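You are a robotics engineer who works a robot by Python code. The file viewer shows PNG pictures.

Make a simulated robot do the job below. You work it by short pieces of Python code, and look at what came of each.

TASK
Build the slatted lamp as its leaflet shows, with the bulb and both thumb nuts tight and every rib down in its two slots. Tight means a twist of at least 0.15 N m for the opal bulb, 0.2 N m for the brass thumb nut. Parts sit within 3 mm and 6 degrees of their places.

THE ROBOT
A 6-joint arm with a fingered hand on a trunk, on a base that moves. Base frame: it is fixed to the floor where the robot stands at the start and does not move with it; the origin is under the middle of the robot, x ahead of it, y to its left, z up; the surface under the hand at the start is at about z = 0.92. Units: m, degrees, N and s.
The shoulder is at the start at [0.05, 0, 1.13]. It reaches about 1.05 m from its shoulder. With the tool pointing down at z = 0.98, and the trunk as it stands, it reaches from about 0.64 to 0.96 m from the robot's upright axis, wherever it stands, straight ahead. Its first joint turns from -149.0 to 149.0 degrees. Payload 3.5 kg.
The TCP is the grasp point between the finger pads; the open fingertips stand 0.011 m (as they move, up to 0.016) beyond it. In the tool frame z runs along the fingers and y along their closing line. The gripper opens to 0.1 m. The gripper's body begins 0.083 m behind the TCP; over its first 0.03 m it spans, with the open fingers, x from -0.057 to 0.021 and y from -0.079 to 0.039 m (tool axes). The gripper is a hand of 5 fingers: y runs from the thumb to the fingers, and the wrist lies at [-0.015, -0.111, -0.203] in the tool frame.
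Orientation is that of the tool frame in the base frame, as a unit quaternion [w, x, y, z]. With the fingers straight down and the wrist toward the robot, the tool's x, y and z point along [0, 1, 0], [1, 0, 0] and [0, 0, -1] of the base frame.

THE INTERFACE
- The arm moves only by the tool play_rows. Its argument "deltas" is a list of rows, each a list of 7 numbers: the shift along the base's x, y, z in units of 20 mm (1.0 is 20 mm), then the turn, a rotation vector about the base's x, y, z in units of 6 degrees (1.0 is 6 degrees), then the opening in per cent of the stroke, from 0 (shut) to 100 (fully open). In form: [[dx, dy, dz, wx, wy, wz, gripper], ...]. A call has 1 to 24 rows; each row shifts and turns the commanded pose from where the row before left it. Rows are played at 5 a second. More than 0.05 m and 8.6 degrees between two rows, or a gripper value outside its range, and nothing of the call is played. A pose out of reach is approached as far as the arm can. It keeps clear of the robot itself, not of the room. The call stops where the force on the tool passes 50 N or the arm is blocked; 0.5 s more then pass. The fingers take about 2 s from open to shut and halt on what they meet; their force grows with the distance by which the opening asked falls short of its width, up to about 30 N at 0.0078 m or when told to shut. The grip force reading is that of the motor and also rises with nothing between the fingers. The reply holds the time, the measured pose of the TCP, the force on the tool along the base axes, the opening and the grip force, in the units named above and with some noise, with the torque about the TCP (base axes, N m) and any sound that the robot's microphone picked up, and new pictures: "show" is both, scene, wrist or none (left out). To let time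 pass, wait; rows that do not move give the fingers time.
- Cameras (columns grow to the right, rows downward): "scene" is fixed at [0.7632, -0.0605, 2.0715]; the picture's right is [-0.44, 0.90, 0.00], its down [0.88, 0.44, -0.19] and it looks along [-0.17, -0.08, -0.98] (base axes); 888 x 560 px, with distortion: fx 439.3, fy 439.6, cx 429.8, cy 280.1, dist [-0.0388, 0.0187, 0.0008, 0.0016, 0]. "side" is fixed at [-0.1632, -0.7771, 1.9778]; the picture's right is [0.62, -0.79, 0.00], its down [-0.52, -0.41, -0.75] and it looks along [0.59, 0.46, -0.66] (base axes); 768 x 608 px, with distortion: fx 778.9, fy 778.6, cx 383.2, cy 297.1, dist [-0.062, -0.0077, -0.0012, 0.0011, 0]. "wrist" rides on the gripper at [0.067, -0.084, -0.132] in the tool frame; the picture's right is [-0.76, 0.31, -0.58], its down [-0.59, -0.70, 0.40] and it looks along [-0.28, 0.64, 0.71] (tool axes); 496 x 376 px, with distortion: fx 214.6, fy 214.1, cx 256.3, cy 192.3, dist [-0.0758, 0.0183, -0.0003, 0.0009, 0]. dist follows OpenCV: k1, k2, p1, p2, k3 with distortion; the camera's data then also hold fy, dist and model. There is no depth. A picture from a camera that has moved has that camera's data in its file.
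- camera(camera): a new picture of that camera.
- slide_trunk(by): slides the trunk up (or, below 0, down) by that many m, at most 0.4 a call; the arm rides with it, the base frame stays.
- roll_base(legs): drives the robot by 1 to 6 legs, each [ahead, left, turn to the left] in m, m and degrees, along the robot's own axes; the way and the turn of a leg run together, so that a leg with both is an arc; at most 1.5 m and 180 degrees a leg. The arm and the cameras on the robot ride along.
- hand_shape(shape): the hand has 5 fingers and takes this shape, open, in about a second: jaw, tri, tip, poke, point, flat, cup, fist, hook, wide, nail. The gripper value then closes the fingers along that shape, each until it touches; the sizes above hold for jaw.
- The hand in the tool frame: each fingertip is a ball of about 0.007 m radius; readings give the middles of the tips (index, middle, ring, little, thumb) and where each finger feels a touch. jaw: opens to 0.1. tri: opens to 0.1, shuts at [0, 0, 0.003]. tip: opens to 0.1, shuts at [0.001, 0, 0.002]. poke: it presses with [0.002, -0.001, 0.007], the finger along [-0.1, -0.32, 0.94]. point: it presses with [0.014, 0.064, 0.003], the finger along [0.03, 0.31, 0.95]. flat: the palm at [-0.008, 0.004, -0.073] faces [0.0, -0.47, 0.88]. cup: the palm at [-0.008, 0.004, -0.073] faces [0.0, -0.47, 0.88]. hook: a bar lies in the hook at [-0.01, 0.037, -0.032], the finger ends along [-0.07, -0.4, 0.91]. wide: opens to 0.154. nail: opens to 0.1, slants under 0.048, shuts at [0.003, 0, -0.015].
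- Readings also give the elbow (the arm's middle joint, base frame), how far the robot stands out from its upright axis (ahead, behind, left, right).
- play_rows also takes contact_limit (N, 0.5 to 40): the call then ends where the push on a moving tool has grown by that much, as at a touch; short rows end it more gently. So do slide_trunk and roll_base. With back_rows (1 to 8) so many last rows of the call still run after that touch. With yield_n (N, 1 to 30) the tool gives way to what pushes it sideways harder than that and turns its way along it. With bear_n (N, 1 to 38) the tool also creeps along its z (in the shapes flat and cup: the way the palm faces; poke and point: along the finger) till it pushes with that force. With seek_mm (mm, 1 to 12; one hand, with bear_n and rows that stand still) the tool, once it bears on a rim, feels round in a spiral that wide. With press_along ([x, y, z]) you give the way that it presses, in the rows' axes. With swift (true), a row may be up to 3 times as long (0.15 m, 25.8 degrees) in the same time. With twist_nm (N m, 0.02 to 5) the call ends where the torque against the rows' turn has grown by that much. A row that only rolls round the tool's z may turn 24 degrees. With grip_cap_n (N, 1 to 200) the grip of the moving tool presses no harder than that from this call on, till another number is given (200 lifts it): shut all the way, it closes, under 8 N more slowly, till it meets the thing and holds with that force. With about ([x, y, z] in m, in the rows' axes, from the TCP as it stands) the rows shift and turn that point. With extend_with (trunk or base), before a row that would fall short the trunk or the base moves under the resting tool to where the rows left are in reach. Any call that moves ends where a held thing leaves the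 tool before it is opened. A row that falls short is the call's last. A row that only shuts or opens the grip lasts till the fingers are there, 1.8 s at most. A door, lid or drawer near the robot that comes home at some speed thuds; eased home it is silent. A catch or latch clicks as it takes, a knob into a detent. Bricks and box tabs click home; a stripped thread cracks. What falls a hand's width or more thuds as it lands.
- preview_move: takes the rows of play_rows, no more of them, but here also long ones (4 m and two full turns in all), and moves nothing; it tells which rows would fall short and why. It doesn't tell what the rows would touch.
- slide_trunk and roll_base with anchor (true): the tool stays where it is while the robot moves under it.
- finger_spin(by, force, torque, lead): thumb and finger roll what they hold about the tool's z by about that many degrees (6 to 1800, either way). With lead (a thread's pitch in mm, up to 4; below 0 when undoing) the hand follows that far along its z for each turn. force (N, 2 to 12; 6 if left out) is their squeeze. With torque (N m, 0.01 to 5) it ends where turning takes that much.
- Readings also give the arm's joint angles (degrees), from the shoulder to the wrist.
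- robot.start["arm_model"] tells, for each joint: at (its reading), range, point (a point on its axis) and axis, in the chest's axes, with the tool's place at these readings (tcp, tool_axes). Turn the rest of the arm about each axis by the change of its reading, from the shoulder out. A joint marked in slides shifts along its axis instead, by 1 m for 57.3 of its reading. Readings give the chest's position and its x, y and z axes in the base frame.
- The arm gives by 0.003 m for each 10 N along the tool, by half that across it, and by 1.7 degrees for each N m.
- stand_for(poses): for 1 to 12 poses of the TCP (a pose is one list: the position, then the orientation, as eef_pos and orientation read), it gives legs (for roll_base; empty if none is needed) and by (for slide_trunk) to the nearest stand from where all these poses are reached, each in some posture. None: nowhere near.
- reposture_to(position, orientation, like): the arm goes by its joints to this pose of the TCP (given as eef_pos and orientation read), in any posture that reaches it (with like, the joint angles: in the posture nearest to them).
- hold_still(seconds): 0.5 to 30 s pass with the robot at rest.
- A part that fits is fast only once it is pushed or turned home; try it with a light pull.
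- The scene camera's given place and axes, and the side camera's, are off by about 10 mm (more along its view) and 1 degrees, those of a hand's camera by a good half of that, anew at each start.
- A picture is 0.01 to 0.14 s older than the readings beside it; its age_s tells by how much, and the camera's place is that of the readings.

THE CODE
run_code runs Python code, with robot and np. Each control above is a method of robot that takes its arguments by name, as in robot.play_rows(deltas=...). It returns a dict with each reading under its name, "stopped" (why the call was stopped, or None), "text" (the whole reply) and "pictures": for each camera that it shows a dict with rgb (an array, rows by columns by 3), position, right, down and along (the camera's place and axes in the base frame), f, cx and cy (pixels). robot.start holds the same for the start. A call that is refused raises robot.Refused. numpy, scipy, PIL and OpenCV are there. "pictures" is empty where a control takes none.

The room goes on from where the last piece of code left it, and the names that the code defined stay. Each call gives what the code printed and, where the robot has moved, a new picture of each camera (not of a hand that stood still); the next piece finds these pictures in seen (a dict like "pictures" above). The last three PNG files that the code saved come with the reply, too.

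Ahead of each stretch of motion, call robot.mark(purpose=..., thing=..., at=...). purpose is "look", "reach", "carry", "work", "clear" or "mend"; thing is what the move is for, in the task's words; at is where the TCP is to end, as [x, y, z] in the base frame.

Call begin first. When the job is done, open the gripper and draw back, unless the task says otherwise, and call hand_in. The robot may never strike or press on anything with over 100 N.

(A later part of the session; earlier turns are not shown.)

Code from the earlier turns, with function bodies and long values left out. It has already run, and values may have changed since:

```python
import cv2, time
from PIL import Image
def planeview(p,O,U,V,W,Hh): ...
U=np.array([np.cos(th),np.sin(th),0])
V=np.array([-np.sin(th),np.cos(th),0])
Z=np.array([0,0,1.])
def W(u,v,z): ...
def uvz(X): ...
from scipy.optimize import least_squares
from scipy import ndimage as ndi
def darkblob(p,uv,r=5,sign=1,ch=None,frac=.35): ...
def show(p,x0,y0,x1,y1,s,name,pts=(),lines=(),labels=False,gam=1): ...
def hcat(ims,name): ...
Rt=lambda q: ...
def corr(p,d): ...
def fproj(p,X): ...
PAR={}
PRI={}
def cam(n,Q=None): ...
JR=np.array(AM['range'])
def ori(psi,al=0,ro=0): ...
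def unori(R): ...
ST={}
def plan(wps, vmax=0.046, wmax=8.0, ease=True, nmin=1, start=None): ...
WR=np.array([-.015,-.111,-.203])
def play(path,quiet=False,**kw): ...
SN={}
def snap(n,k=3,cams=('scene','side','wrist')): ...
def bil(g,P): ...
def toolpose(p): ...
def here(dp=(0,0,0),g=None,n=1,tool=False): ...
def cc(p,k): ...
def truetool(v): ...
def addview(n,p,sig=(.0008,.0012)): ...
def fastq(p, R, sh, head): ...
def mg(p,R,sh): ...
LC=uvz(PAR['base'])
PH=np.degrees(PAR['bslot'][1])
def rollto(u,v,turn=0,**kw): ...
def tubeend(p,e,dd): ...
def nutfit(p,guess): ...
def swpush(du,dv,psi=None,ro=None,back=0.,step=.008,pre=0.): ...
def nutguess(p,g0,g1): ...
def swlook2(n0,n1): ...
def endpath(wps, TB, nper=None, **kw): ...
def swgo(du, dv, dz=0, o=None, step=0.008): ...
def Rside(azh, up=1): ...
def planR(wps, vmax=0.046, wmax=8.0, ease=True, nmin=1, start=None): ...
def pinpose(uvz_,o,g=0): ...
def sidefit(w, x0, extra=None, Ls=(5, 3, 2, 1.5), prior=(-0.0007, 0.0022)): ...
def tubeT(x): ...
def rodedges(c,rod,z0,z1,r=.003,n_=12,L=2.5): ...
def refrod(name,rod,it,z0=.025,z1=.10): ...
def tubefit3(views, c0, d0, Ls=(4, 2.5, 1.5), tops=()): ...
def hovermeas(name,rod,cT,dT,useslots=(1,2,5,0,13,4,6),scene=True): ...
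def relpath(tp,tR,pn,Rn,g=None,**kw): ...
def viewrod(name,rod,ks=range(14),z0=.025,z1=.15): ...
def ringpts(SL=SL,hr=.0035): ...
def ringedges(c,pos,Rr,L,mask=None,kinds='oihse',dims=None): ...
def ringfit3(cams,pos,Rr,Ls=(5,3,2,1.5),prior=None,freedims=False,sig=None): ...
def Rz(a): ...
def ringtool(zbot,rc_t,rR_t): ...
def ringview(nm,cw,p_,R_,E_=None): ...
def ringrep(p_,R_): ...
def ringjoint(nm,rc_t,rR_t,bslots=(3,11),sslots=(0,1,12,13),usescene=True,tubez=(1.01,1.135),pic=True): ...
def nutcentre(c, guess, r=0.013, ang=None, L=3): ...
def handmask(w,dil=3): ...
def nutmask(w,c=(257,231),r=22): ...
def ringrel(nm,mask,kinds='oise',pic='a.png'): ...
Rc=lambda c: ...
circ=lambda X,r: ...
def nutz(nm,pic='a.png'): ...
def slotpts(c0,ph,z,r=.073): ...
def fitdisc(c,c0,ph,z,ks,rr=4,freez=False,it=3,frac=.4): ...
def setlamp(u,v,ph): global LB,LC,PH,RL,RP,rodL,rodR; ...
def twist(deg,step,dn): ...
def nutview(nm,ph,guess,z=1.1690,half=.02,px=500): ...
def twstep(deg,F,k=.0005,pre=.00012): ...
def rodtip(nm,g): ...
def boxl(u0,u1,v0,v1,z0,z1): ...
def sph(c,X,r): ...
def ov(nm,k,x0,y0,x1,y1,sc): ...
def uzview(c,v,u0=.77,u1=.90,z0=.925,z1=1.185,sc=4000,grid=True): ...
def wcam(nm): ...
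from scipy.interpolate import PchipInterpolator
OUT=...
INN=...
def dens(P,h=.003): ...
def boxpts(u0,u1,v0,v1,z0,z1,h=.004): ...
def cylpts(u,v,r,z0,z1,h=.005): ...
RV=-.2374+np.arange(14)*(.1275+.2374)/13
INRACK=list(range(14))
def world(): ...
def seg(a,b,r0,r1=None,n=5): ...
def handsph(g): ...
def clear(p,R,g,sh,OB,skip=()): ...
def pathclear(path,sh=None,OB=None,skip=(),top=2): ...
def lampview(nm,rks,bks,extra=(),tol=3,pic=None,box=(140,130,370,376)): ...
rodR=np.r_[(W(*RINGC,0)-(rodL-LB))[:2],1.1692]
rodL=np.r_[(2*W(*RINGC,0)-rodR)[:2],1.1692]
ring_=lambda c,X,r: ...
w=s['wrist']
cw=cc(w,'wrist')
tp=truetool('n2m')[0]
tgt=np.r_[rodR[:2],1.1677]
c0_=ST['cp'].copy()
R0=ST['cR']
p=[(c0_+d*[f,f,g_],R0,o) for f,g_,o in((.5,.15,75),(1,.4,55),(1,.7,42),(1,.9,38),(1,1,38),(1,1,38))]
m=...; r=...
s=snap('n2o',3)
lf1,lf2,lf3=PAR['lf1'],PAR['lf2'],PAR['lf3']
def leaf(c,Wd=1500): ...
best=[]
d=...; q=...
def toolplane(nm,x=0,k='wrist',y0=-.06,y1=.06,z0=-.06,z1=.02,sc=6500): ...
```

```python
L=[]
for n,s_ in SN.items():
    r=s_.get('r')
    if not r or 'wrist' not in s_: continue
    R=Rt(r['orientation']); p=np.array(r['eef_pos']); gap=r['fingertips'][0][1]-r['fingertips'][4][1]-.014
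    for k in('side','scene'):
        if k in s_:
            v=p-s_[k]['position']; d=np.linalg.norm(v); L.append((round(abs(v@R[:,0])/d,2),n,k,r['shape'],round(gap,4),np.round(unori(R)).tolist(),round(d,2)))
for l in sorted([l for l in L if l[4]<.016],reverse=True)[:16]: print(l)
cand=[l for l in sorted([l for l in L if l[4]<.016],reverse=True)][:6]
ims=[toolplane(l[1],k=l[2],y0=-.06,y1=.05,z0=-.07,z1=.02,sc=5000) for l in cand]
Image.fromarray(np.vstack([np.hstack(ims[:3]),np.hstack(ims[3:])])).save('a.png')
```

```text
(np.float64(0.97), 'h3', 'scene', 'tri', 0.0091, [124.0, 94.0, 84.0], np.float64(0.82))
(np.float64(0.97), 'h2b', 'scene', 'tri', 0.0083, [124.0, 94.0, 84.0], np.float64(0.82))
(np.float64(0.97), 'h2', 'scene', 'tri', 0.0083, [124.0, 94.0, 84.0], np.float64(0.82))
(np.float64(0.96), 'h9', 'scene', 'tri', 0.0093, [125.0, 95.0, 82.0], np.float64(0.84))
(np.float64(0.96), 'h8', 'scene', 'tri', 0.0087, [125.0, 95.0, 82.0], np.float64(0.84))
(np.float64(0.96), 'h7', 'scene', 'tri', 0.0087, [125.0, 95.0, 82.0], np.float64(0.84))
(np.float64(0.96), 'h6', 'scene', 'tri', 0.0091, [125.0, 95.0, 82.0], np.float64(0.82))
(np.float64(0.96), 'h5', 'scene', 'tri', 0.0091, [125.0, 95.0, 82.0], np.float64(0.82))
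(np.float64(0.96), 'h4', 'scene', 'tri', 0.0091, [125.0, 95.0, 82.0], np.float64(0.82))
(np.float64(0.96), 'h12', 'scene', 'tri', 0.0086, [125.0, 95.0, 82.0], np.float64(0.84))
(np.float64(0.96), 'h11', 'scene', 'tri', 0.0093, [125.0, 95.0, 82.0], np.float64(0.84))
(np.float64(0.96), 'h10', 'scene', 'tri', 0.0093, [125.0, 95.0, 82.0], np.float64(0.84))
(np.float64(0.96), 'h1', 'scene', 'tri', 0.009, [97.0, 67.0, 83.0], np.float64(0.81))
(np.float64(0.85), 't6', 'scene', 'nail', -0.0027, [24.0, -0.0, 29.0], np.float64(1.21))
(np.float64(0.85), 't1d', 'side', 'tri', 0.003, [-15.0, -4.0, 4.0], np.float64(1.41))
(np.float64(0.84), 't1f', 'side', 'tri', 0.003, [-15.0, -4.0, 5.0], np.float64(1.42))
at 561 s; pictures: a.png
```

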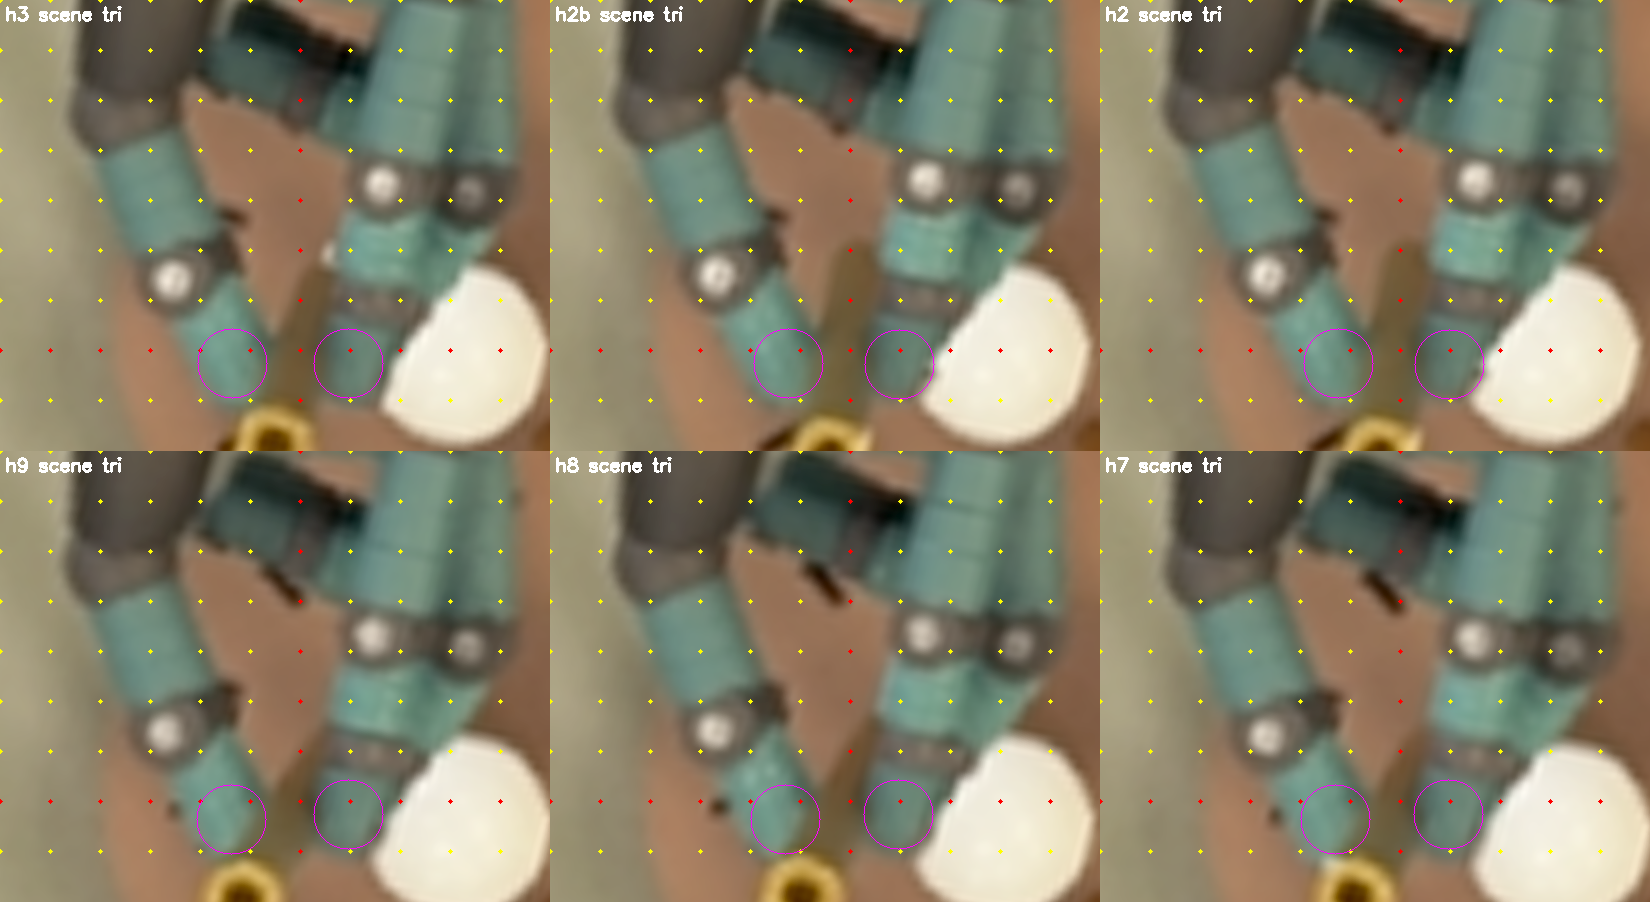

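```python
print(JR)
OUTi=PchipInterpolator(OUT[:9][::-1,0],OUT[:9][::-1,1])
def gripu(lam): return float(np.interp(lam,[-30,0,10,20,30,40,50],[.860,.858,.855,.848,.840,.831,.822]))
def grippt(lam,dep=.0065):
    u=gripu(lam); sl=np.arctan(OUTi.derivative()(u)); return np.array([u+dep*np.sin(sl),float(OUTi(u))-dep*np.cos(sl)])
def rackpose(i,grip,lam,dz=0,dep=.0065):
    s_=1 if grip=='B' else -1; R=ori(-90*s_,0,lam*s_); g=grippt(lam,dep); return W(g[0],RV[i],g[1]+dz)-R@[0,0,.003],R
def lamppose(k,grip,lam,dr=0,dz=0,dep=.0065):
    s_=1 if grip=='B' else -1; ph=PH+k*360/14; e=np.array([np.cos(np.radians(ph)),np.sin(np.radians(ph))]); R=ori(ph+90*s_,0,lam*s_); g=grippt(lam,dep)
    return W(*(LC[:2]+(.9415-g[0]+dr)*e),g[1]+dz)-R@[0,0,.003],R
LAMS=(-15,-8,0,10,20,30,40)
def stand(sv,su=.1145,sz=1.213):
    return W(su+.0442,sv+.0173,sz)
def tab2(sh):
    ML={(k,g,l):min(mg(*lamppose(k,g,l,dr,dz),sh) for dr,dz in((0,0),(0,.02),(.03,.025))) for k in range(14) for g in 'AB' for l in LAMS}
    MR={(i,g,l):min(mg(*rackpose(i,g,l,dz),sh) for dz in(0,.025)) for i in range(14) for g in 'AB' for l in LAMS}
    return ML,MR
for sv in(-.36,-.28,-.2,-.12,-.04,.04,.12):
    ML,MR=tab2(stand(sv)); print('== stand v',sv)
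    for g in 'AB':
        print('  rack',g,' | '.join('l%d: '%l+','.join('%d'%MR[i,g,l] for i in(0,4,9,13)) for l in LAMS))
    o=[]
    for k in range(14):
        b=[max((min(ML[k,g,l],max(MR[i,g,l] for i in((0,4) if g=='B' else (9,13)))),l) for l in LAMS) for g in 'AB']; o.append('%d:A%d/%d B%d/%d'%(k,*b[0],*b[1]))
    print('  ',' ; '.join(o))
```

```text
[[-147.  147.]
 [  38.  138.]
 [   0.    0.]
 [   0.   19.]
 [-164.  164.]
 [-115.  115.]
 [-172.  172.]]
== stand v -0.36
  rack A l-15: -26,-19,-9,-15 | l-8: -22,-16,-6,-9 | l0: -16,-11,-3,-2 | l10: -6,-3,2,6 | l20: 4,5,10,16 | l30: 18,17,19,24 | l40: 24,27,31,33
  rack B l-15: -7,-11,-23,-42 | l-8: -2,-6,-17,-36 | l0: 3,-1,-11,-30 | l10: 10,5,-2,-21 | l20: 17,12,7,-12 | l30: 24,19,13,-4 | l40: 29,25,18,4
   0:A-42/-15 B-7/-15 ; 1:A-35/-15 B-21/-15 ; 2:A-23/-15 B-35/-15 ; 3:A-9/-15 B-45/-15 ; 4:A-4/0 B-48/-15 ; 5:A6/10 B-45/-15 ; 6:A32/40 B-29/40 ; 7:A33/40 B-2/40 ; 8:A25/40 B19/40 ; 9:A33/40 B24/30 ; 10:A12/40 B24/30 ; 11:A-9/40 B29/40 ; 12:A-39/20 B21/30 ; 13:A-44/-15 B3/0
== stand v -0.28
  rack A l-15: -30,-25,-15,-7 | l-8: -25,-20,-12,-4 | l0: -18,-14,-8,0 | l10: -7,-6,-1,4 | l20: 4,4,7,12 | l30: 20,17,18,20 | l40: 26,24,31,31
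  rack B l-15: -3,-8,-13,-28 | l-8: 0,-3,-8,-23 | l0: 6,1,-3,-16 | l10: 13,8,3,-7 | l20: 21,15,9,2 | l30: 29,23,16,11 | l40: 22,30,22,17
   0:A-23/-15 B0/-8 ; 1:A-15/-15 B-5/-15 ; 2:A-7/-15 B-19/-15 ; 3:A-2/0 B-27/-15 ; 4:A4/10 B-30/-15 ; 5:A20/30 B-26/-15 ; 6:A31/40 B-18/40 ; 7:A20/30 B-1/40 ; 8:A15/30 B19/40 ; 9:A23/40 B21/20 ; 10:A7/40 B21/20 ; 11:A-11/40 B29/30 ; 12:A-23/-15 B30/40 ; 13:A-26/-15 B12/10
== stand v -0.2
  rack A l-15: -33,-29,-21,-12 | l-8: -26,-24,-17,-10 | l0: -18,-17,-12,-6 | l10: -7,-7,-4,0 | l20: 6,4,5,8 | l30: 23,19,17,18 | l40: 31,25,26,30
  rack B l-15: 0,-5,-10,-16 | l-8: 4,0,-5,-10 | l0: 10,5,0,-4 | l10: 17,12,6,2 | l20: 25,19,13,8 | l30: 29,27,19,15 | l40: 18,24,26,20
   0:A-10/-8 B4/0 ; 1:A-10/-8 B0/-15 ; 2:A-6/0 B-3/-15 ; 3:A0/10 B-10/-15 ; 4:A14/30 B-12/-15 ; 5:A30/40 B-22/-15 ; 6:A18/30 B-17/40 ; 7:A8/20 B0/40 ; 8:A4/30 B14/30 ; 9:A17/30 B17/10 ; 10:A1/40 B15/10 ; 11:A-15/40 B20/20 ; 12:A-23/-15 B29/30 ; 13:A-13/-15 B19/20
== stand v -0.12
  rack A l-15: -34,-32,-26,-18 | l-8: -27,-26,-21,-15 | l0: -18,-18,-15,-10 | l10: -5,-7,-6,-3 | l20: 9,5,4,6 | l30: 23,22,18,17 | l40: 30,29,24,28
  rack B l-15: 3,-1,-7,-11 | l-8: 8,2,-3,-6 | l0: 14,8,2,-1 | l10: 21,16,9,5 | l20: 30,23,16,11 | l30: 29,31,24,18 | l40: 17,19,30,24
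   0:A-10/0 B3/-15 ; 1:A-3/10 B0/-15 ; 2:A-2/20 B3/-15 ; 3:A7/30 B-2/-15 ; 4:A20/40 B-14/-15 ; 5:A27/40 B-24/-15 ; 6:A6/20 B-17/40 ; 7:A-2/20 B0/40 ; 8:A-2/20 B8/20 ; 9:A11/30 B13/0 ; 10:A-4/40 B8/0 ; 11:A-20/40 B14/0 ; 12:A-22/-15 B31/30 ; 13:A-15/-8 B25/20
== stand v -0.04
  rack A l-15: -33,-33,-30,-24 | l-8: -25,-27,-24,-20 | l0: -16,-18,-17,-14 | l10: -2,-6,-7,-5 | l20: 12,8,4,4 | l30: 19,24,19,17 | l40: 25,32,26,25
  rack B l-15: 7,1,-4,-8 | l-8: 12,6,0,-4 | l0: 18,12,5,1 | l10: 25,20,13,8 | l20: 32,28,20,15 | l30: 31,29,28,22 | l40: 20,17,23,29
   0:A-13/10 B3/-15 ; 1:A-5/10 B-1/-15 ; 2:A4/20 B4/-15 ; 3:A11/30 B-5/-15 ; 4:A22/40 B-17/-15 ; 5:A7/40 B-26/-8 ; 6:A-5/10 B-16/40 ; 7:A-6/10 B0/40 ; 8:A-7/20 B1/10 ; 9:A4/30 B5/-8 ; 10:A-10/40 B4/-15 ; 11:A-24/40 B5/-15 ; 12:A-23/-8 B27/30 ; 13:A-17/0 B18/0
== stand v 0.04
  rack A l-15: -31,-34,-32,-28 | l-8: -23,-26,-26,-23 | l0: -12,-17,-18,-17 | l10: 0,-3,-7,-7 | l20: 9,11,6,4 | l30: 15,20,22,19 | l40: 21,27,30,25
  rack B l-15: 7,5,0,-5 | l-8: 14,10,3,-1 | l0: 22,16,9,4 | l10: 29,24,17,11 | l20: 33,32,25,19 | l30: 34,30,30,26 | l40: 26,18,18,25
   0:A-11/10 B0/-15 ; 1:A-6/20 B-2/-15 ; 2:A6/20 B3/-15 ; 3:A13/30 B-9/-15 ; 4:A19/40 B-21/-15 ; 5:A-9/10 B-27/30 ; 6:A-17/0 B-14/40 ; 7:A-16/10 B-5/20 ; 8:A-14/20 B-4/0 ; 9:A-3/30 B-3/-15 ; 10:A-16/40 B-8/-15 ; 11:A-27/-8 B-5/40 ; 12:A-23/-8 B22/30 ; 13:A-17/0 B11/-8
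== stand v 0.12
  rack A l-15: -32,-32,-34,-31 | l-8: -27,-24,-27,-26 | l0: -20,-14,-18,-18 | l10: -11,0,-5,-7 | l20: -1,11,9,5 | l30: 7,17,23,21 | l40: 17,23,30,28
  rack B l-15: 1,9,2,-2 | l-8: 8,14,7,2 | l0: 15,20,13,8 | l10: 25,28,21,15 | l20: 33,33,29,23 | l30: 35,34,29,31 | l40: 34,23,17,20
   0:A-8/10 B-4/-15 ; 1:A-3/20 B-2/-15 ; 2:A8/20 B-1/-15 ; 3:A15/30 B-14/-15 ; 4:A0/40 B-24/-15 ; 5:A-19/0 B-25/40 ; 6:A-21/0 B-12/40 ; 7:A-22/0 B-10/10 ; 8:A-18/10 B-6/-15 ; 9:A-8/40 B-15/-15 ; 10:A-22/40 B-18/-15 ; 11:A-27/-8 B-4/40 ; 12:A-22/0 B18/30 ; 13:A-18/0 B6/-15
at 561 s; pictures: none, as the robot has not moved
```

```python
def m2(p,R,sh):
    q=fastq(p,R,sh,0); q[4]*=-1; L=np.linalg.norm(p+R@WR-sh); q[0]=0; q[3]=9; j7=(q[6]+76+180)%360-180
    a=min(164-abs(q[4]),115+q[5],172-abs(q[6]),q[5]+85+19*(j7/30)**2,138-q[1]); return np.array([a,min(.811-L,L-.48)*1e3])
def sc(m): return min(m[0],m[1]/2)
LAMS=(-25,-20,-15,-10,-5,0,5,10,15,20,25,30,35,40,45)
def best(k,sh,ribs={'A':(13,),'B':(0,)}):
    out=[]
    for g in 'AB':
        c=[]
        for l in LAMS:
            ml=np.min([m2(*lamppose(k,g,l,dr,dz),sh) for dr,dz in((0,0),(0,.02),(.02,.022))],0)
            for i in ribs[g]:
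                mr=np.min([m2(*rackpose(i,g,l,dz),sh) for dz in(0,.022)],0); c.append((min(sc(ml),sc(mr)),l,i,ml,mr))
        out.append(max(c,key=lambda a:a[0]))
    return out
for sv in(-.28,-.22,-.16,-.10,-.04,.04,.12):
    sh=stand(sv); print('== stand',sv)
    for k in(0,1,2,3,4,13):
        b=best(k,sh,{'A':(0,13),'B':(0,13)}); print('  ',k,'  '.join('%s sc%d l%d i%d lamp(%d,%dmm) rack(%d,%dmm)'%(g,x[0],x[1],x[2],*x[3],*x[4]) for g,x in zip('AB',b)))
```

```text
== stand -0.28
   0 A sc-26 l-25 i13 lamp(3,-50mm) rack(-7,-52mm)  B sc3 l-5 i0 lamp(12,14mm) rack(3,71mm)
   1 A sc-19 l-20 i13 lamp(15,-28mm) rack(-7,-38mm)  B sc-4 l-15 i0 lamp(3,-9mm) rack(-3,38mm)
   2 A sc-9 l-10 i13 lamp(22,-18mm) rack(-5,-9mm)  B sc-10 l-25 i0 lamp(19,-21mm) rack(-10,6mm)
   3 A sc0 l0 i13 lamp(27,0mm) rack(0,22mm)  B sc-29 l-25 i0 lamp(10,-58mm) rack(-10,6mm)
   4 A sc8 l15 i13 lamp(30,21mm) rack(8,76mm)  B sc-40 l-25 i0 lamp(-5,-81mm) rack(-10,6mm)
   13 A sc-36 l-25 i0 lamp(-11,-73mm) rack(-36,-10mm)  B sc17 l15 i0 lamp(35,40mm) rack(17,147mm)
== stand -0.22
   0 A sc-12 l-20 i13 lamp(1,-13mm) rack(-12,-21mm)  B sc6 l0 i0 lamp(6,37mm) rack(9,98mm)
   1 A sc-9 l-10 i13 lamp(9,-11mm) rack(-9,9mm)  B sc-1 l-15 i0 lamp(1,30mm) rack(-1,46mm)
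   2 A sc-4 l0 i13 lamp(15,-4mm) rack(-4,41mm)  B sc-4 l-20 i0 lamp(11,2mm) rack(-4,29mm)
   3 A sc1 l10 i13 lamp(21,16mm) rack(1,77mm)  B sc-8 l-25 i0 lamp(7,-16mm) rack(-7,14mm)
   4 A sc19 l30 i0 lamp(23,38mm) rack(22,147mm)  B sc-18 l-25 i0 lamp(-7,-36mm) rack(-7,14mm)
   13 A sc-16 l-20 i13 lamp(-12,-33mm) rack(-12,-21mm)  B sc26 l25 i0 lamp(28,53mm) rack(28,127mm)
== stand -0.16
   0 A sc-10 l0 i13 lamp(-9,-20mm) rack(-8,56mm)  B sc5 l-10 i0 lamp(7,103mm) rack(5,66mm)
   1 A sc-7 l5 i13 lamp(0,-15mm) rack(-5,74mm)  B sc0 l-15 i0 lamp(0,66mm) rack(1,49mm)
   2 A sc-1 l10 i13 lamp(8,7mm) rack(-1,93mm)  B sc1 l-15 i0 lamp(3,23mm) rack(1,49mm)
   3 A sc8 l25 i0 lamp(12,17mm) rack(16,141mm)  B sc-1 l-15 i0 lamp(0,-2mm) rack(1,49mm)
   4 A sc24 l30 i0 lamp(24,92mm) rack(25,162mm)  B sc-9 l-25 i0 lamp(-9,6mm) rack(-4,17mm)
   13 A sc-15 l-10 i13 lamp(-15,-4mm) rack(-13,23mm)  B sc27 l20 i0 lamp(27,93mm) rack(28,142mm)
== stand -0.1
   0 A sc-11 l5 i0 lamp(-11,7mm) rack(-11,44mm)  B sc4 l-15 i0 lamp(6,152mm) rack(4,48mm)
   1 A sc-3 l10 i13 lamp(-2,12mm) rack(-3,104mm)  B sc1 l-20 i0 lamp(5,118mm) rack(1,32mm)
   2 A sc3 l20 i0 lamp(3,17mm) rack(10,101mm)  B sc4 l-15 i0 lamp(4,59mm) rack(4,48mm)
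   3 A sc13 l25 i0 lamp(13,68mm) rack(19,120mm)  B sc0 l-20 i0 lamp(0,49mm) rack(1,32mm)
   4 A sc23 l35 i0 lamp(23,134mm) rack(25,161mm)  B sc-12 l-25 i0 lamp(-12,47mm) rack(-1,16mm)
   13 A sc-16 l-5 i13 lamp(-16,28mm) rack(-14,49mm)  B sc25 l15 i0 lamp(25,131mm) rack(27,160mm)
== stand -0.04
   0 A sc-10 l5 i0 lamp(-10,47mm) rack(-9,21mm)  B sc4 l-20 i0 lamp(7,108mm) rack(4,26mm)
   1 A sc-2 l10 i0 lamp(-1,56mm) rack(-2,39mm)  B sc4 l-20 i0 lamp(4,148mm) rack(4,26mm)
   2 A sc5 l15 i0 lamp(7,83mm) rack(5,57mm)  B sc5 l-15 i0 lamp(5,92mm) rack(7,43mm)
   3 A sc14 l25 i0 lamp(14,118mm) rack(16,95mm)  B sc-1 l-25 i0 lamp(-1,96mm) rack(1,11mm)
   4 A sc24 l35 i13 lamp(24,125mm) rack(25,108mm)  B sc-15 l-25 i0 lamp(-15,85mm) rack(1,11mm)
   13 A sc-17 l0 i0 lamp(-17,56mm) rack(-15,4mm)  B sc18 l0 i0 lamp(19,115mm) rack(18,94mm)
== stand 0.04
   0 A sc-8 l5 i0 lamp(-8,97mm) rack(-5,-14mm)  B sc3 l-20 i0 lamp(3,76mm) rack(8,12mm)
   1 A sc0 l10 i0 lamp(0,110mm) rack(1,2mm)  B sc4 l-20 i0 lamp(4,124mm) rack(8,12mm)
   2 A sc6 l15 i0 lamp(9,142mm) rack(6,20mm)  B sc5 l-20 i0 lamp(5,146mm) rack(8,12mm)
   3 A sc13 l30 i0 lamp(13,140mm) rack(16,74mm)  B sc-5 l-25 i0 lamp(-5,137mm) rack(5,-3mm)
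   4 A sc26 l35 i13 lamp(26,58mm) rack(28,109mm)  B sc-19 l-25 i0 lamp(-19,130mm) rack(5,-3mm)
   13 A sc-15 l0 i0 lamp(-15,101mm) rack(-12,-30mm)  B sc12 l-10 i0 lamp(12,58mm) rack(15,44mm)
== stand 0.12
   0 A sc-8 l10 i13 lamp(-8,124mm) rack(-7,100mm)  B sc-4 l-15 i0 lamp(-4,73mm) rack(15,5mm)
   1 A sc0 l15 i13 lamp(0,141mm) rack(0,121mm)  B sc-2 l-15 i0 lamp(-2,117mm) rack(15,5mm)
   2 A sc5 l20 i13 lamp(8,127mm) rack(5,142mm)  B sc-1 l-15 i0 lamp(-1,149mm) rack(15,5mm)
   3 A sc16 l30 i13 lamp(16,80mm) rack(21,141mm)  B sc-10 l-25 i13 lamp(-10,146mm) rack(-8,11mm)
   4 A sc3 l45 i0 lamp(25,7mm) rack(20,77mm)  B sc-23 l-25 i0 lamp(-23,154mm) rack(9,-24mm)
   13 A sc-16 l5 i13 lamp(-16,126mm) rack(-13,82mm)  B sc3 l-10 i0 lamp(3,39mm) rack(18,21mm)
at 561 s; pictures: none, as the robot has not moved
```

```python
def bestl(k,g,i,sh,lams):
    c=[]
    for l in lams:
        ml=np.min([m2(*lamppose(k,g,l,dr,dz),sh) for dr,dz in((0,0),(0,.018),(.012,.02))],0); mr=np.min([m2(*rackpose(i,g,l,dz),sh) for dz in(0,.02)],0); c.append((round(min(sc(ml),sc(mr)),1),l,ml.round().tolist(),mr.round().tolist()))
    return max(c,key=lambda a:a[0])
res=[]
for su in(.07,.09,.1145):
    for sv in np.arange(-.16,.09,.03):
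        sh=stand(sv,su); b=[bestl(3,'A',13,sh,range(10,36,5)),bestl(2,'A',12,sh,range(10,31,2)),bestl(1,'B',0,sh,range(-24,-9,2)),bestl(0,'B',1,sh,range(-22,1,2))]
        res.append((min(x[0] for x in b),su,round(sv,2),b))
for x in sorted(res,key=lambda a:-a[0])[:6]: print(x[:3],[(float(a[0]),)+a[1:] for a in x[3]])
print()
seq=[(13,'B',2),(12,'B',3),(11,'B',4),(4,'A',11),(5,'A',10),(6,'A',9),(7,'A',8),(10,'B',5),(9,'B',6),(8,'B',7),(8,'A',7)]
for sv in(-.20,-.24,-.28,-.32):
    sh=stand(sv); print(sv,[(k,g,)+tuple(float(x) for x in bestl(k,g,i,sh,range(0,41,5))[:2]) for k,g,i in seq])
```

```text
(np.float64(4.8), 0.1145, np.float64(0.02)) [(13.7, 30, [14.0, 157.0], [19.0, 130.0]), (5.2, 20, [6.0, 118.0], [5.0, 152.0]), (5.4, -22, [7.0, 125.0], [6.0, 11.0]), (4.8, -22, [7.0, 77.0], [5.0, 16.0])]
(np.float64(4.6), 0.1145, np.float64(-0.01)) [(13.0, 30, [13.0, 136.0], [19.0, 130.0]), (5.0, 20, [5.0, 96.0], [5.0, 154.0]), (4.7, -22, [7.0, 137.0], [5.0, 16.0]), (4.6, -20, [6.0, 96.0], [5.0, 27.0])]
(np.float64(4.5), 0.1145, np.float64(0.05)) [(14.5, 30, [15.0, 133.0], [20.0, 132.0]), (5.5, 20, [7.0, 140.0], [5.0, 149.0]), (4.5, -20, [5.0, 121.0], [9.0, 10.0]), (5.2, -22, [6.0, 66.0], [6.0, 10.0])]
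(np.float64(4.4), 0.1145, np.float64(-0.04)) [(12.3, 30, [12.0, 111.0], [18.0, 131.0]), (4.5, 20, [4.0, 73.0], [5.0, 154.0]), (4.5, -20, [5.0, 157.0], [4.0, 27.0]), (4.4, -18, [6.0, 116.0], [4.0, 37.0])]
(np.float64(3.2), 0.09, np.float64(-0.07)) [(13.1, 30, [13.0, 74.0], [19.0, 158.0]), (5.0, 20, [5.0, 35.0], [6.0, 129.0]), (3.2, -20, [6.0, 122.0], [3.0, 7.0]), (4.4, -16, [6.0, 157.0], [4.0, 22.0])]
(np.float64(3.0), 0.09, np.float64(-0.1)) [(12.5, 30, [12.0, 49.0], [19.0, 162.0]), (4.4, 20, [4.0, 12.0], [6.0, 126.0]), (3.0, -18, [4.0, 100.0], [3.0, 16.0]), (4.5, -12, [4.0, 130.0], [6.0, 37.0])]

-0.2 [(13, 'B', 27.0, 25.0), (12, 'B', 36.7, 40.0), (11, 'B', 27.8, 30.0), (4, 'A', 22.5, 35.0), (5, 'A', 32.5, 40.0), (6, 'A', 32.5, 40.0), (7, 'A', 12.6, 30.0), (10, 'B', 16.3, 20.0), (9, 'B', 17.3, 20.0), (8, 'B', 19.4, 35.0), (8, 'A', 14.2, 30.0)]
-0.24 [(13, 'B', 24.3, 25.0), (12, 'B', 34.8, 40.0), (11, 'B', 33.0, 40.0), (4, 'A', 13.4, 25.0), (5, 'A', 31.8, 40.0), (6, 'A', 32.3, 40.0), (7, 'A', 20.3, 35.0), (10, 'B', 20.3, 25.0), (9, 'B', 19.0, 25.0), (8, 'B', 21.8, 40.0), (8, 'A', 17.0, 35.0)]
-0.28 [(13, 'B', 17.9, 20.0), (12, 'B', 32.2, 40.0), (11, 'B', 30.5, 40.0), (4, 'A', 7.2, 20.0), (5, 'A', 31.5, 40.0), (6, 'A', 31.7, 40.0), (7, 'A', 29.7, 40.0), (10, 'B', 21.9, 30.0), (9, 'B', 23.9, 35.0), (8, 'B', 21.3, 40.0), (8, 'A', 22.7, 35.0)]
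-0.32 [(13, 'B', 10.5, 15.0), (12, 'B', 29.7, 40.0), (11, 'B', 28.1, 40.0), (4, 'A', 2.7, 10.0), (5, 'A', 22.8, 35.0), (6, 'A', 31.4, 40.0), (7, 'A', 31.6, 40.0), (10, 'B', 25.0, 40.0), (9, 'B', 24.9, 40.0), (8, 'B', 20.8, 40.0), (8, 'A', 30.3, 40.0)]
at 561 s; pictures: none, as the robot has not moved
```

```python
RU=np.array([.0025*i/13 for i in range(14)])
def rackpose(i,grip,lam,dz=0,dep=.0065):
    s_=1 if grip=='B' else -1; R=ori(-90*s_-.4,0,lam*s_); g=grippt(lam,dep); return W(g[0]+RU[i],RV[i],g[1]+dz)-R@[0,0,.003],R
ST['cp']=ST['p'].copy(); pc=uvz(ST['cp']); ps0=unori(ST['cR'])[0]
robot.mark(purpose='clear',thing='second brass thumb nut',at=W(pc[0],pc[1],pc[2]+.027).tolist())
r=play(here(g=45,n=1),grip_cap_n=14)
pg,Rg=rackpose(13,'A',30); ph=pg-Rg[:,2]*.035
p=plan([((pc[0],pc[1],pc[2]+.027),(ps0,0,0),45),((.72,.22,1.225),(76,0,-16),25),(tuple(uvz(ph)),(89.6,0,-30),10)],vmax=.04)
OB=world(); pathclear(p,OB=OB)
robot.mark(purpose='reach',thing='rib',at=pg.tolist())
r=play(p)
print(m2(ph,Rg,stand(-.01)),m2(ph,Rg,stand(-.18)))
r=rollto(.1145,-.01,anchor=True); print(r['fingertips'],uvz(ph))
s=snap('ra0',4); show(s['wrist'],0,0,496,376,2.6,'a.png');
```

```text
t 562.8 uvz [0.6208 0.308  1.1685] ori [55.92 -0.15  0.56] F [ 0.6  0.6 -0.1] T [-0.02  0.03 -0.04] w 0.0471 gf 0.1 q [-33.6, 103.6, 0.0, 13.0, 2.7, -66.8, -3.3]  
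  > mean force: [-0.82, 0.15, -0.62]
  > joints allow a turn about the tool's z of: [90.0, -60.0]
   err mm [-1.9  0.9  0.6]
[0.623 0.307 1.191] [56.  0.  0.] L 0.712 m 29 [(18, 'thumb', 'nuts'), (19, 'index', 'nuts')]
[0.644 0.288 1.212] [61.  0. -4.] L 0.716 m 27 [(38, 'index', 'nuts'), (42, 'thumb', 'nuts')]
[0.672 0.262 1.22 ] [67. -0. -8.] L 0.716 m 27 [(56, 'index', 'lamp'), (60, 'index', 'nuts')]
[0.701 0.237 1.224] [ 73.  -0. -13.] L 0.713 m 28 [(72, 'index', 'lamp'), (88, 'thumb', 'lamp')]
[0.73  0.211 1.225] [ 78.  -0. -17.] L 0.710 m 29 [(99, 'index', 'lamp'), (117, 'thumb', 'lamp')]
[0.759 0.186 1.221] [ 82.   0. -22.] L 0.707 m 30 [(93, 'thumb', 'ribs'), (107, 'index', 'ribs')]
[0.788 0.161 1.213] [ 86.  -0. -25.] L 0.705 m 26 [(61, 'thumb', 'ribs'), (72, 'index', 'ribs')]
[0.816 0.137 1.201] [ 89.   0. -29.] L 0.703 m 23 [(32, 'thumb', 'ribs'), (36, 'index', 'ribs')]
[0.827 0.128 1.195] [ 90.  -0. -30.] L 0.702 m 23 [(22, 'index', 'ribs'), (22, 'thumb', 'ribs')]
t 565.1 uvz [0.8261 0.1291 1.1961] ori [ 89.34   0.06 -29.5 ] F [-0.1 -0.3  0.1] T [-0.    0.04 -0.01] w 0.0137 gf 0.0 q [-12.6, 104.3, 0.0, 12.9, 19.8, -62.4, -70.2]  
  > joints allow a turn about the tool's z of: [170.0, -60.0]
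   err mm [-1.2  1.4  1.6]
[ 16.8247 122.3363] [ 17.622  148.5643]
t 572.6 uvz [0.8251 0.1319 1.1958] ori [ 89.3    0.2  -29.59] F [ 0.4 -0.5  0.7] T [-0.04  0.01 -0.02] w 0.0094 gf 0.0 q [18.0, 106.6, 0.0, 7.2, 37.1, -78.8, -96.4]  
leg [0.113 0.329 0.   ] robot uv [ 0.1096 -0.0055] 0.3 shoulder [0.1572 0.0105 1.2063]
[[0.0086, 0.0123, 0.0029], [-0.0091, 0.0121, 0.0043], [-0.0236, -0.0164, -0.0418], [-0.0343, -0.0146, -0.0489], [0.0001, -0.0129, 0.0029]] [0.8272 0.1276 1.1945]
at 573 s; pictures: scene, wrist, side, a.png
```

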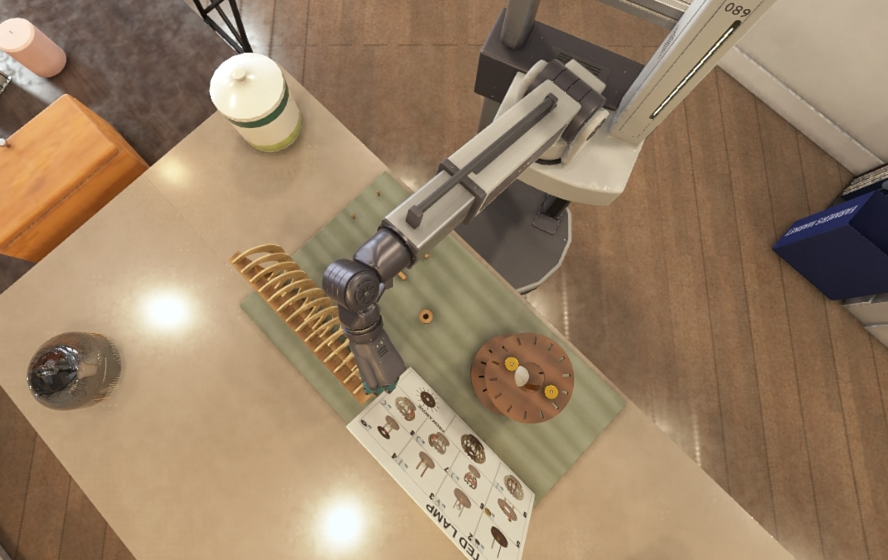

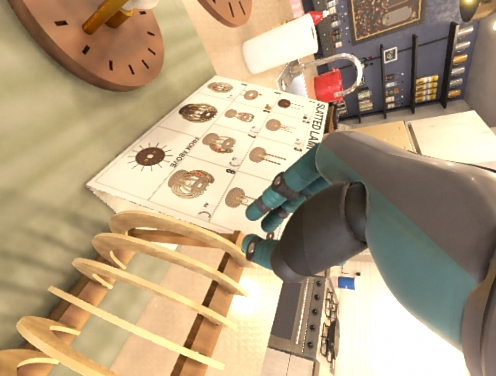

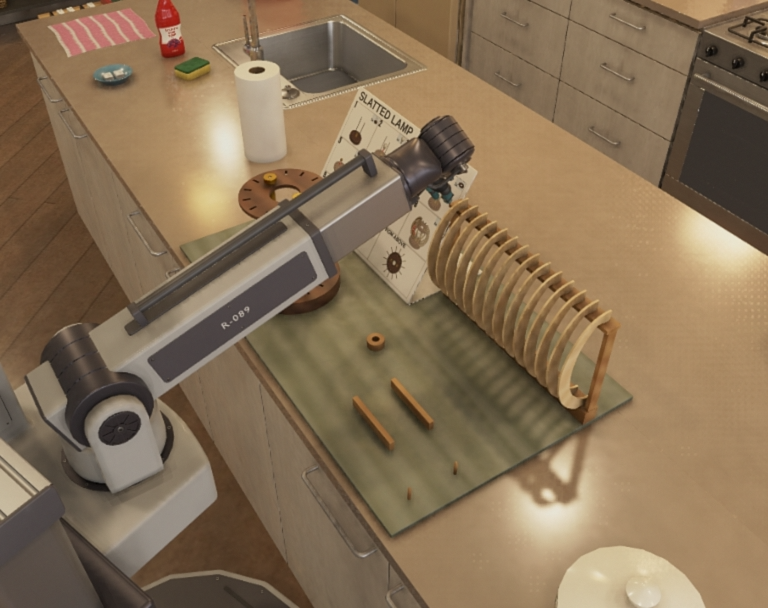

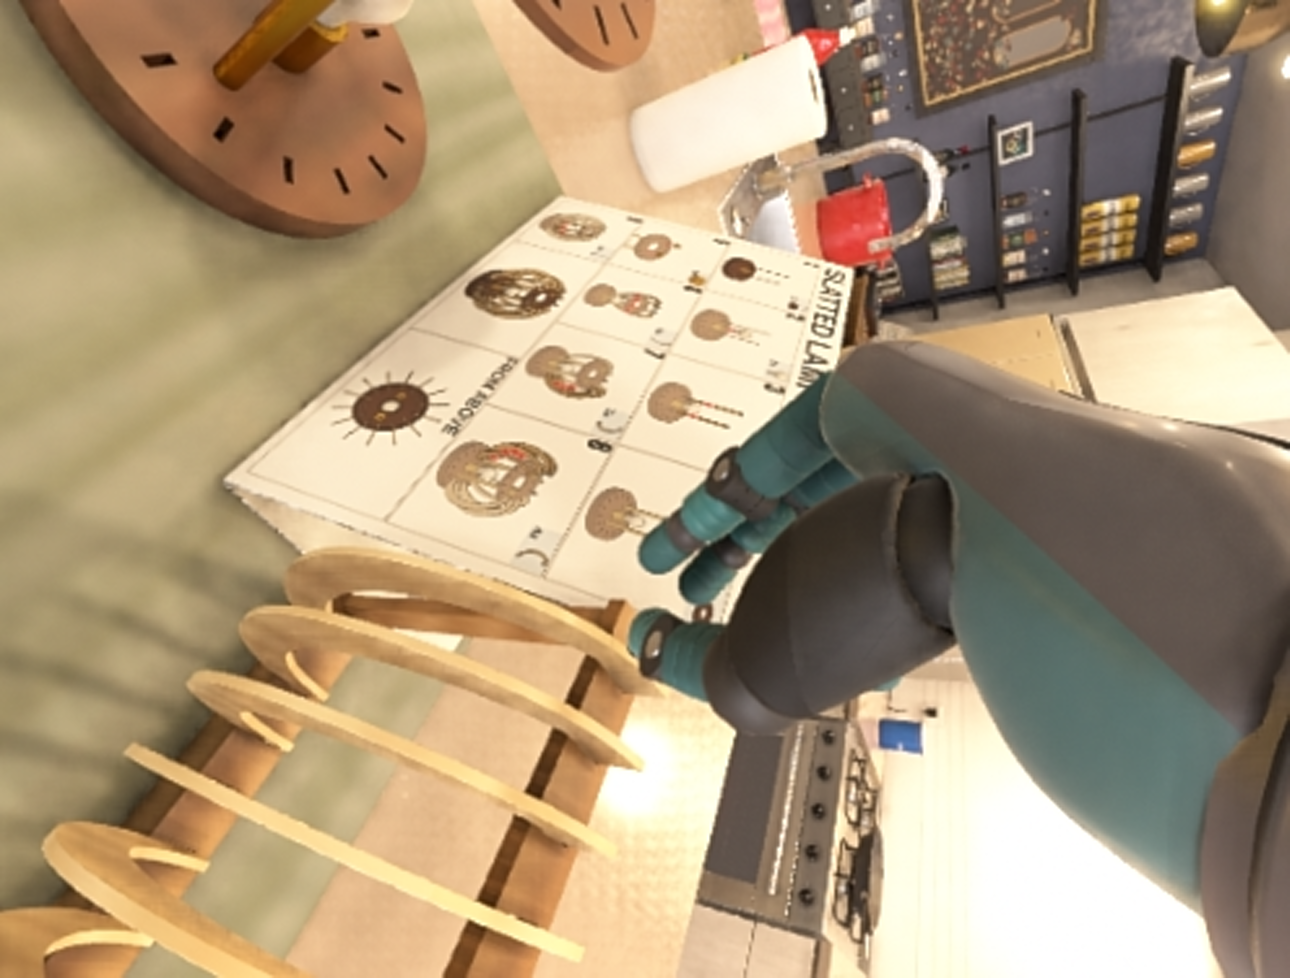

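```python
from scipy.interpolate import CubicSpline
A0=.9415
def smooth(P,h=.004):
    s_=np.r_[0,np.cumsum(np.linalg.norm(np.diff(P,axis=0),axis=1))]; cs_=CubicSpline(s_,P,bc_type='natural'); t=np.linspace(0,s_[-1],int(s_[-1]/h)+1); T=cs_(t,1); T/=np.linalg.norm(T,axis=1)[:,None]; return cs_(t),T,t/s_[-1]
OC=np.c_[A0-OUT[:15,0],OUT[:15,1]]; IC=np.c_[A0-INN[1:,0],INN[1:,1]]
def mkmodel(do=None,di=None,extra=()):
    Po,To,so=smooth(OC); Pi,Ti,si=smooth(IC); No=np.c_[-To[:,1],To[:,0]]; Ni=np.c_[Ti[:,1],-Ti[:,0]]
    if do is not None: Po=Po+No*CubicSpline(np.linspace(0,1,len(do)),do)(so)[:,None]; Pi=Pi+Ni*CubicSpline(np.linspace(0,1,len(di)),di)(si)[:,None]
    return np.vstack([Po,Pi]),np.vstack([No,Ni]),np.array(['o']*len(Po)+['i']*len(Pi))
RP2,RN2,RT2=mkmodel(); TH=.002
def setmask(poly):
    global RMASK
    m=np.zeros((600,260),np.uint8); cv2.fillPoly(m,[np.round(np.c_[(poly[:,0]-.04)*2000,(poly[:,1]-.92)*2000]).astype(np.int32)],1); RMASK=ndi.distance_transform_edt(1-m)/2000
def ribdist(a,z): return ndi.map_coordinates(RMASK,[(z-.92)*2000,(a-.04)*2000],order=1,cval=1)
setmask(np.vstack([RP2[RT2=='o'],[[.0655,.961]],RP2[RT2=='i'][::-1],[[.0655,1.154]]]))
def rackframe(i,x=np.zeros(4)):
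    yaw=np.radians(-.4)+x[2]; e=-(np.cos(yaw)*U+np.sin(yaw)*V); t=np.cross(Z,e); d=(i-6.5)*((.1275+.2374)/13+x[3])
    return W(A0+.00125+x[0],-.05495+x[1],0)-t*d,np.array([e,t,Z]).T
def silh(c,O,Rr,P=None,N=None):
    P=RP2 if P is None else P; N=RN2 if N is None else N; cl=Rr.T@(c['position']-O); near=np.sign(cl[1])
    vis=(cl[[0,2]]-P)@np.eye(2); vis=(vis*N).sum(1)>0; b=np.where(vis,-near,near)*TH
    return np.c_[P[:,0],b,P[:,1]]
def occl(c,X,frames,pad=.0012):
    o=np.zeros(len(X),bool)
    for O,Rr in frames:
        cl=Rr.T@(c['position']-O); Xl=(X-O)@Rr
        for b in(-TH,TH):
            den=Xl[:,1]-cl[1]; t=(b-cl[1])/np.where(np.abs(den)<1e-9,1e-9,den); H=cl+t[:,None]*(Xl-cl); o|=(t>0)&(t<.985)&(ribdist(H[:,0],H[:,2])<pad)
    return o
def occbox(c,X,u0,u1,v0,v1,z0,z1):
    o=uvz(c['position']); D=X@np.array([U,V,Z]).T-o; D=np.where(np.abs(D)<1e-9,1e-9,D); a=(np.array([u0,v0,z0])-o)/D; b=(np.array([u1,v1,z1])-o)/D
    tn=np.minimum(a,b).max(1); tf=np.maximum(a,b).min(1); return (tn<tf)&(tn>0)&(tn<.99)
def occdisc(c,X,C,r,z0,z1,rin=0):
    o=np.zeros(len(X),bool)
    for z in(z0,z1):
        t=(z-c['position'][2])/(X[:,2]-c['position'][2]); H=c['position']+t[:,None]*(X-c['position']); d=np.linalg.norm(H[:,:2]-C[:2],axis=1); o|=(t>0)&(t<.99)&(d<r)&(d>rin)
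    return o
def coledge(c,q,nn,L,st=.25):
    t=np.arange(-L-1,L+1.01,st); Q=q[:,None,:]+t[None,:,None]*nn[:,None,:]; tg=np.c_[-nn[:,1],nn[:,0]]; g=c.setdefault('lin',c['rgb'].astype(np.float32)); pr=0
    for o in(-.8,0,.8):
        Qo=(Q+o*tg[:,None,:]).astype(np.float32); pr=pr+cv2.remap(g,Qo[...,0],Qo[...,1],cv2.INTER_CUBIC)/3
    d=np.linalg.norm(pr[:,4:]-pr[:,:-4],axis=2); tt=t[2:-2]; dw=d*np.exp(-(tt/(L*1.3))**2); k=np.clip(dw.argmax(1),1,len(tt)-2); ii=np.arange(len(q))
    a,b,c_=d[ii,k-1],d[ii,k],d[ii,k+1]; off=np.clip((a-c_)/(2*np.minimum(a-2*b+c_,-1e-6)),-1,1)*st; pos=tt[k]+off
    return q+pos[:,None]*nn,np.where(np.abs(tt[k])<L,b,0)
def fingermask(w):
    g=w['rgb'].astype(float); teal=(g[...,1]>g[...,0]*1.12)&(g[...,2]>g[...,0]*1.05); m=np.zeros(teal.shape,bool); m[150:330,205:400]=teal[150:330,205:400]
    r=SN_R(w); 
    return ndi.binary_dilation(ndi.binary_closing(m,iterations=4)|BODY,iterations=3).astype(float)
BODY=np.zeros((376,496),np.uint8); cv2.fillPoly(BODY,[np.array([(496,168),(400,150),(338,130),(320,135),(268,180),(268,205),(290,212),(272,245),(244,238),(243,262),(268,275),(296,290),(330,272),(366,250),(385,290),(430,330),(462,352),(462,376),(496,376)])],1); BODY=BODY>0
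SN_R=lambda w:None
def findedges(c,O,Rr,L,mask=None,occ=None,P=None,N=None,thr=9):
    P=RP2 if P is None else P; N=RN2 if N is None else N
    Xl=silh(c,O,Rr,P,N); X=O+Xl@Rr.T; q=fproj(c,X); T3=np.c_[-N[:,1],0*N[:,0],N[:,0]]@Rr.T; tg=fproj(c,X+T3*.001)-q; nn=np.c_[-tg[:,1],tg[:,0]]; nn/=np.linalg.norm(nn,axis=1)[:,None]+1e-12
    H,Wd=c['rgb'].shape[:2]; ok=((X-c['position'])@c['along']>.03)&(q[:,0]>L+3)&(q[:,0]<Wd-L-4)&(q[:,1]>L+3)&(q[:,1]<H-L-4)&(np.abs((X-c['position'])@c['right'])<1.4*((X-c['position'])@c['along']))&(np.abs((X-c['position'])@c['down'])<1.1*((X-c['position'])@c['along']))
    # self occlusion: the point must be on the outline of the rib's own picture
    cl=Rr.T@(c['position']-O); t=(-Xl[:,1]-cl[1])/(Xl[:,1]-cl[1]); Hh=cl+t[:,None]*(Xl-cl); ok&=ribdist(Hh[:,0],Hh[:,2])>(0 if abs(cl[1])>.01 else -1)
    if occ is not None: ok&=~occ(X)
    if mask is not None: ok&=bil(mask,np.clip(q,0,[Wd-2,H-2]))<.01
    idx=np.where(ok)[0]
    if len(idx)==0: return idx,Xl[idx],q[idx],nn[idx],np.zeros(0)
    E,st=coledge(c,q[idx],nn[idx],L); g=st>thr
    return idx[g],Xl[idx[g]],E[g],nn[idx[g]],np.clip(st[g]/40,.3,1)
def rackocc(c,i,frames):
    return lambda X:occl(c,X,[f for j,f in frames.items() if j!=i])|occbox(c,X,.851,.886,-.26,.152,1.143,1.1535)|occbox(c,X,.851,.886,-.26,.152,.93,.9615)|occbox(c,X,.855,.882,-.26,-.244,.96,1.145)|occbox(c,X,.855,.882,.136,.152,.96,1.145)
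RX=np.zeros(4)
def rackview(nm,ribs,Ls=(4,2.5,1.5),pic=None,sig=(.002,.003),box=(0,150,300,376),scl=4.5):
    w=SN[nm]['wrist']; addview(nm,w,sig=sig); M=fingermask(w); x=np.zeros(7); fr={i:rackframe(i,RX) for i in INRACK}
    for L in Ls:
        c=corr(w,PAR['wrist']+x[:6]); D={i:findedges(c,*fr[i],L,M,rackocc(c,i,fr)) for i in ribs}
        X=np.vstack([fr[i][0]+D[i][1]@fr[i][1].T for i in ribs]); E=np.vstack([D[i][2] for i in ribs]); nn=np.vstack([D[i][3] for i in ribs]); wt=np.concatenate([D[i][4] for i in ribs])
        so=least_squares(lambda y:np.r_[((fproj(corr(w,PAR['wrist']+y[:6]),X)-E)*nn).sum(1)*wt/.4,y[:6]/PRI['d_'+nm][1]*3,y[6]],x,x_scale=1e-3,loss='cauchy'); x=so.x
    PAR['d_'+nm]=x[:6]; c=cam(nm); e=((fproj(c,X)-E)*nn).sum(1); print(nm,'delta',(x[:6]*1e3).round(1),'n',len(X),'med |res| %.2f'%np.median(np.abs(e)))
    if pic: show(w,*box,scl,pic,pts=E,lines=[l for i in ribs for l in ribl(c,*fr[i])])
    return c,D
def ribl(c,O,Rr):
    X=O+silh(c,O,Rr)@Rr.T; q=fproj(c,X); return [q[RT2==k] for k in np.unique(RT2)]
c,D=rackview('ra0',[9,10,11,12,13],pic='a.png')
_=rackview('n2a',[0],pic='b.png',box=(0,30,240,300))
```

```text
ra0 delta [ 0.4 -1.6  0.1 -4.4  5.9 -0.2] n 480 med |res| 0.25
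n2a delta [ 0.3 -1.6 -0.5 12.2 -0.3  0.4] n 94 med |res| 0.32
at 573 s; pictures: a.png, b.png
```

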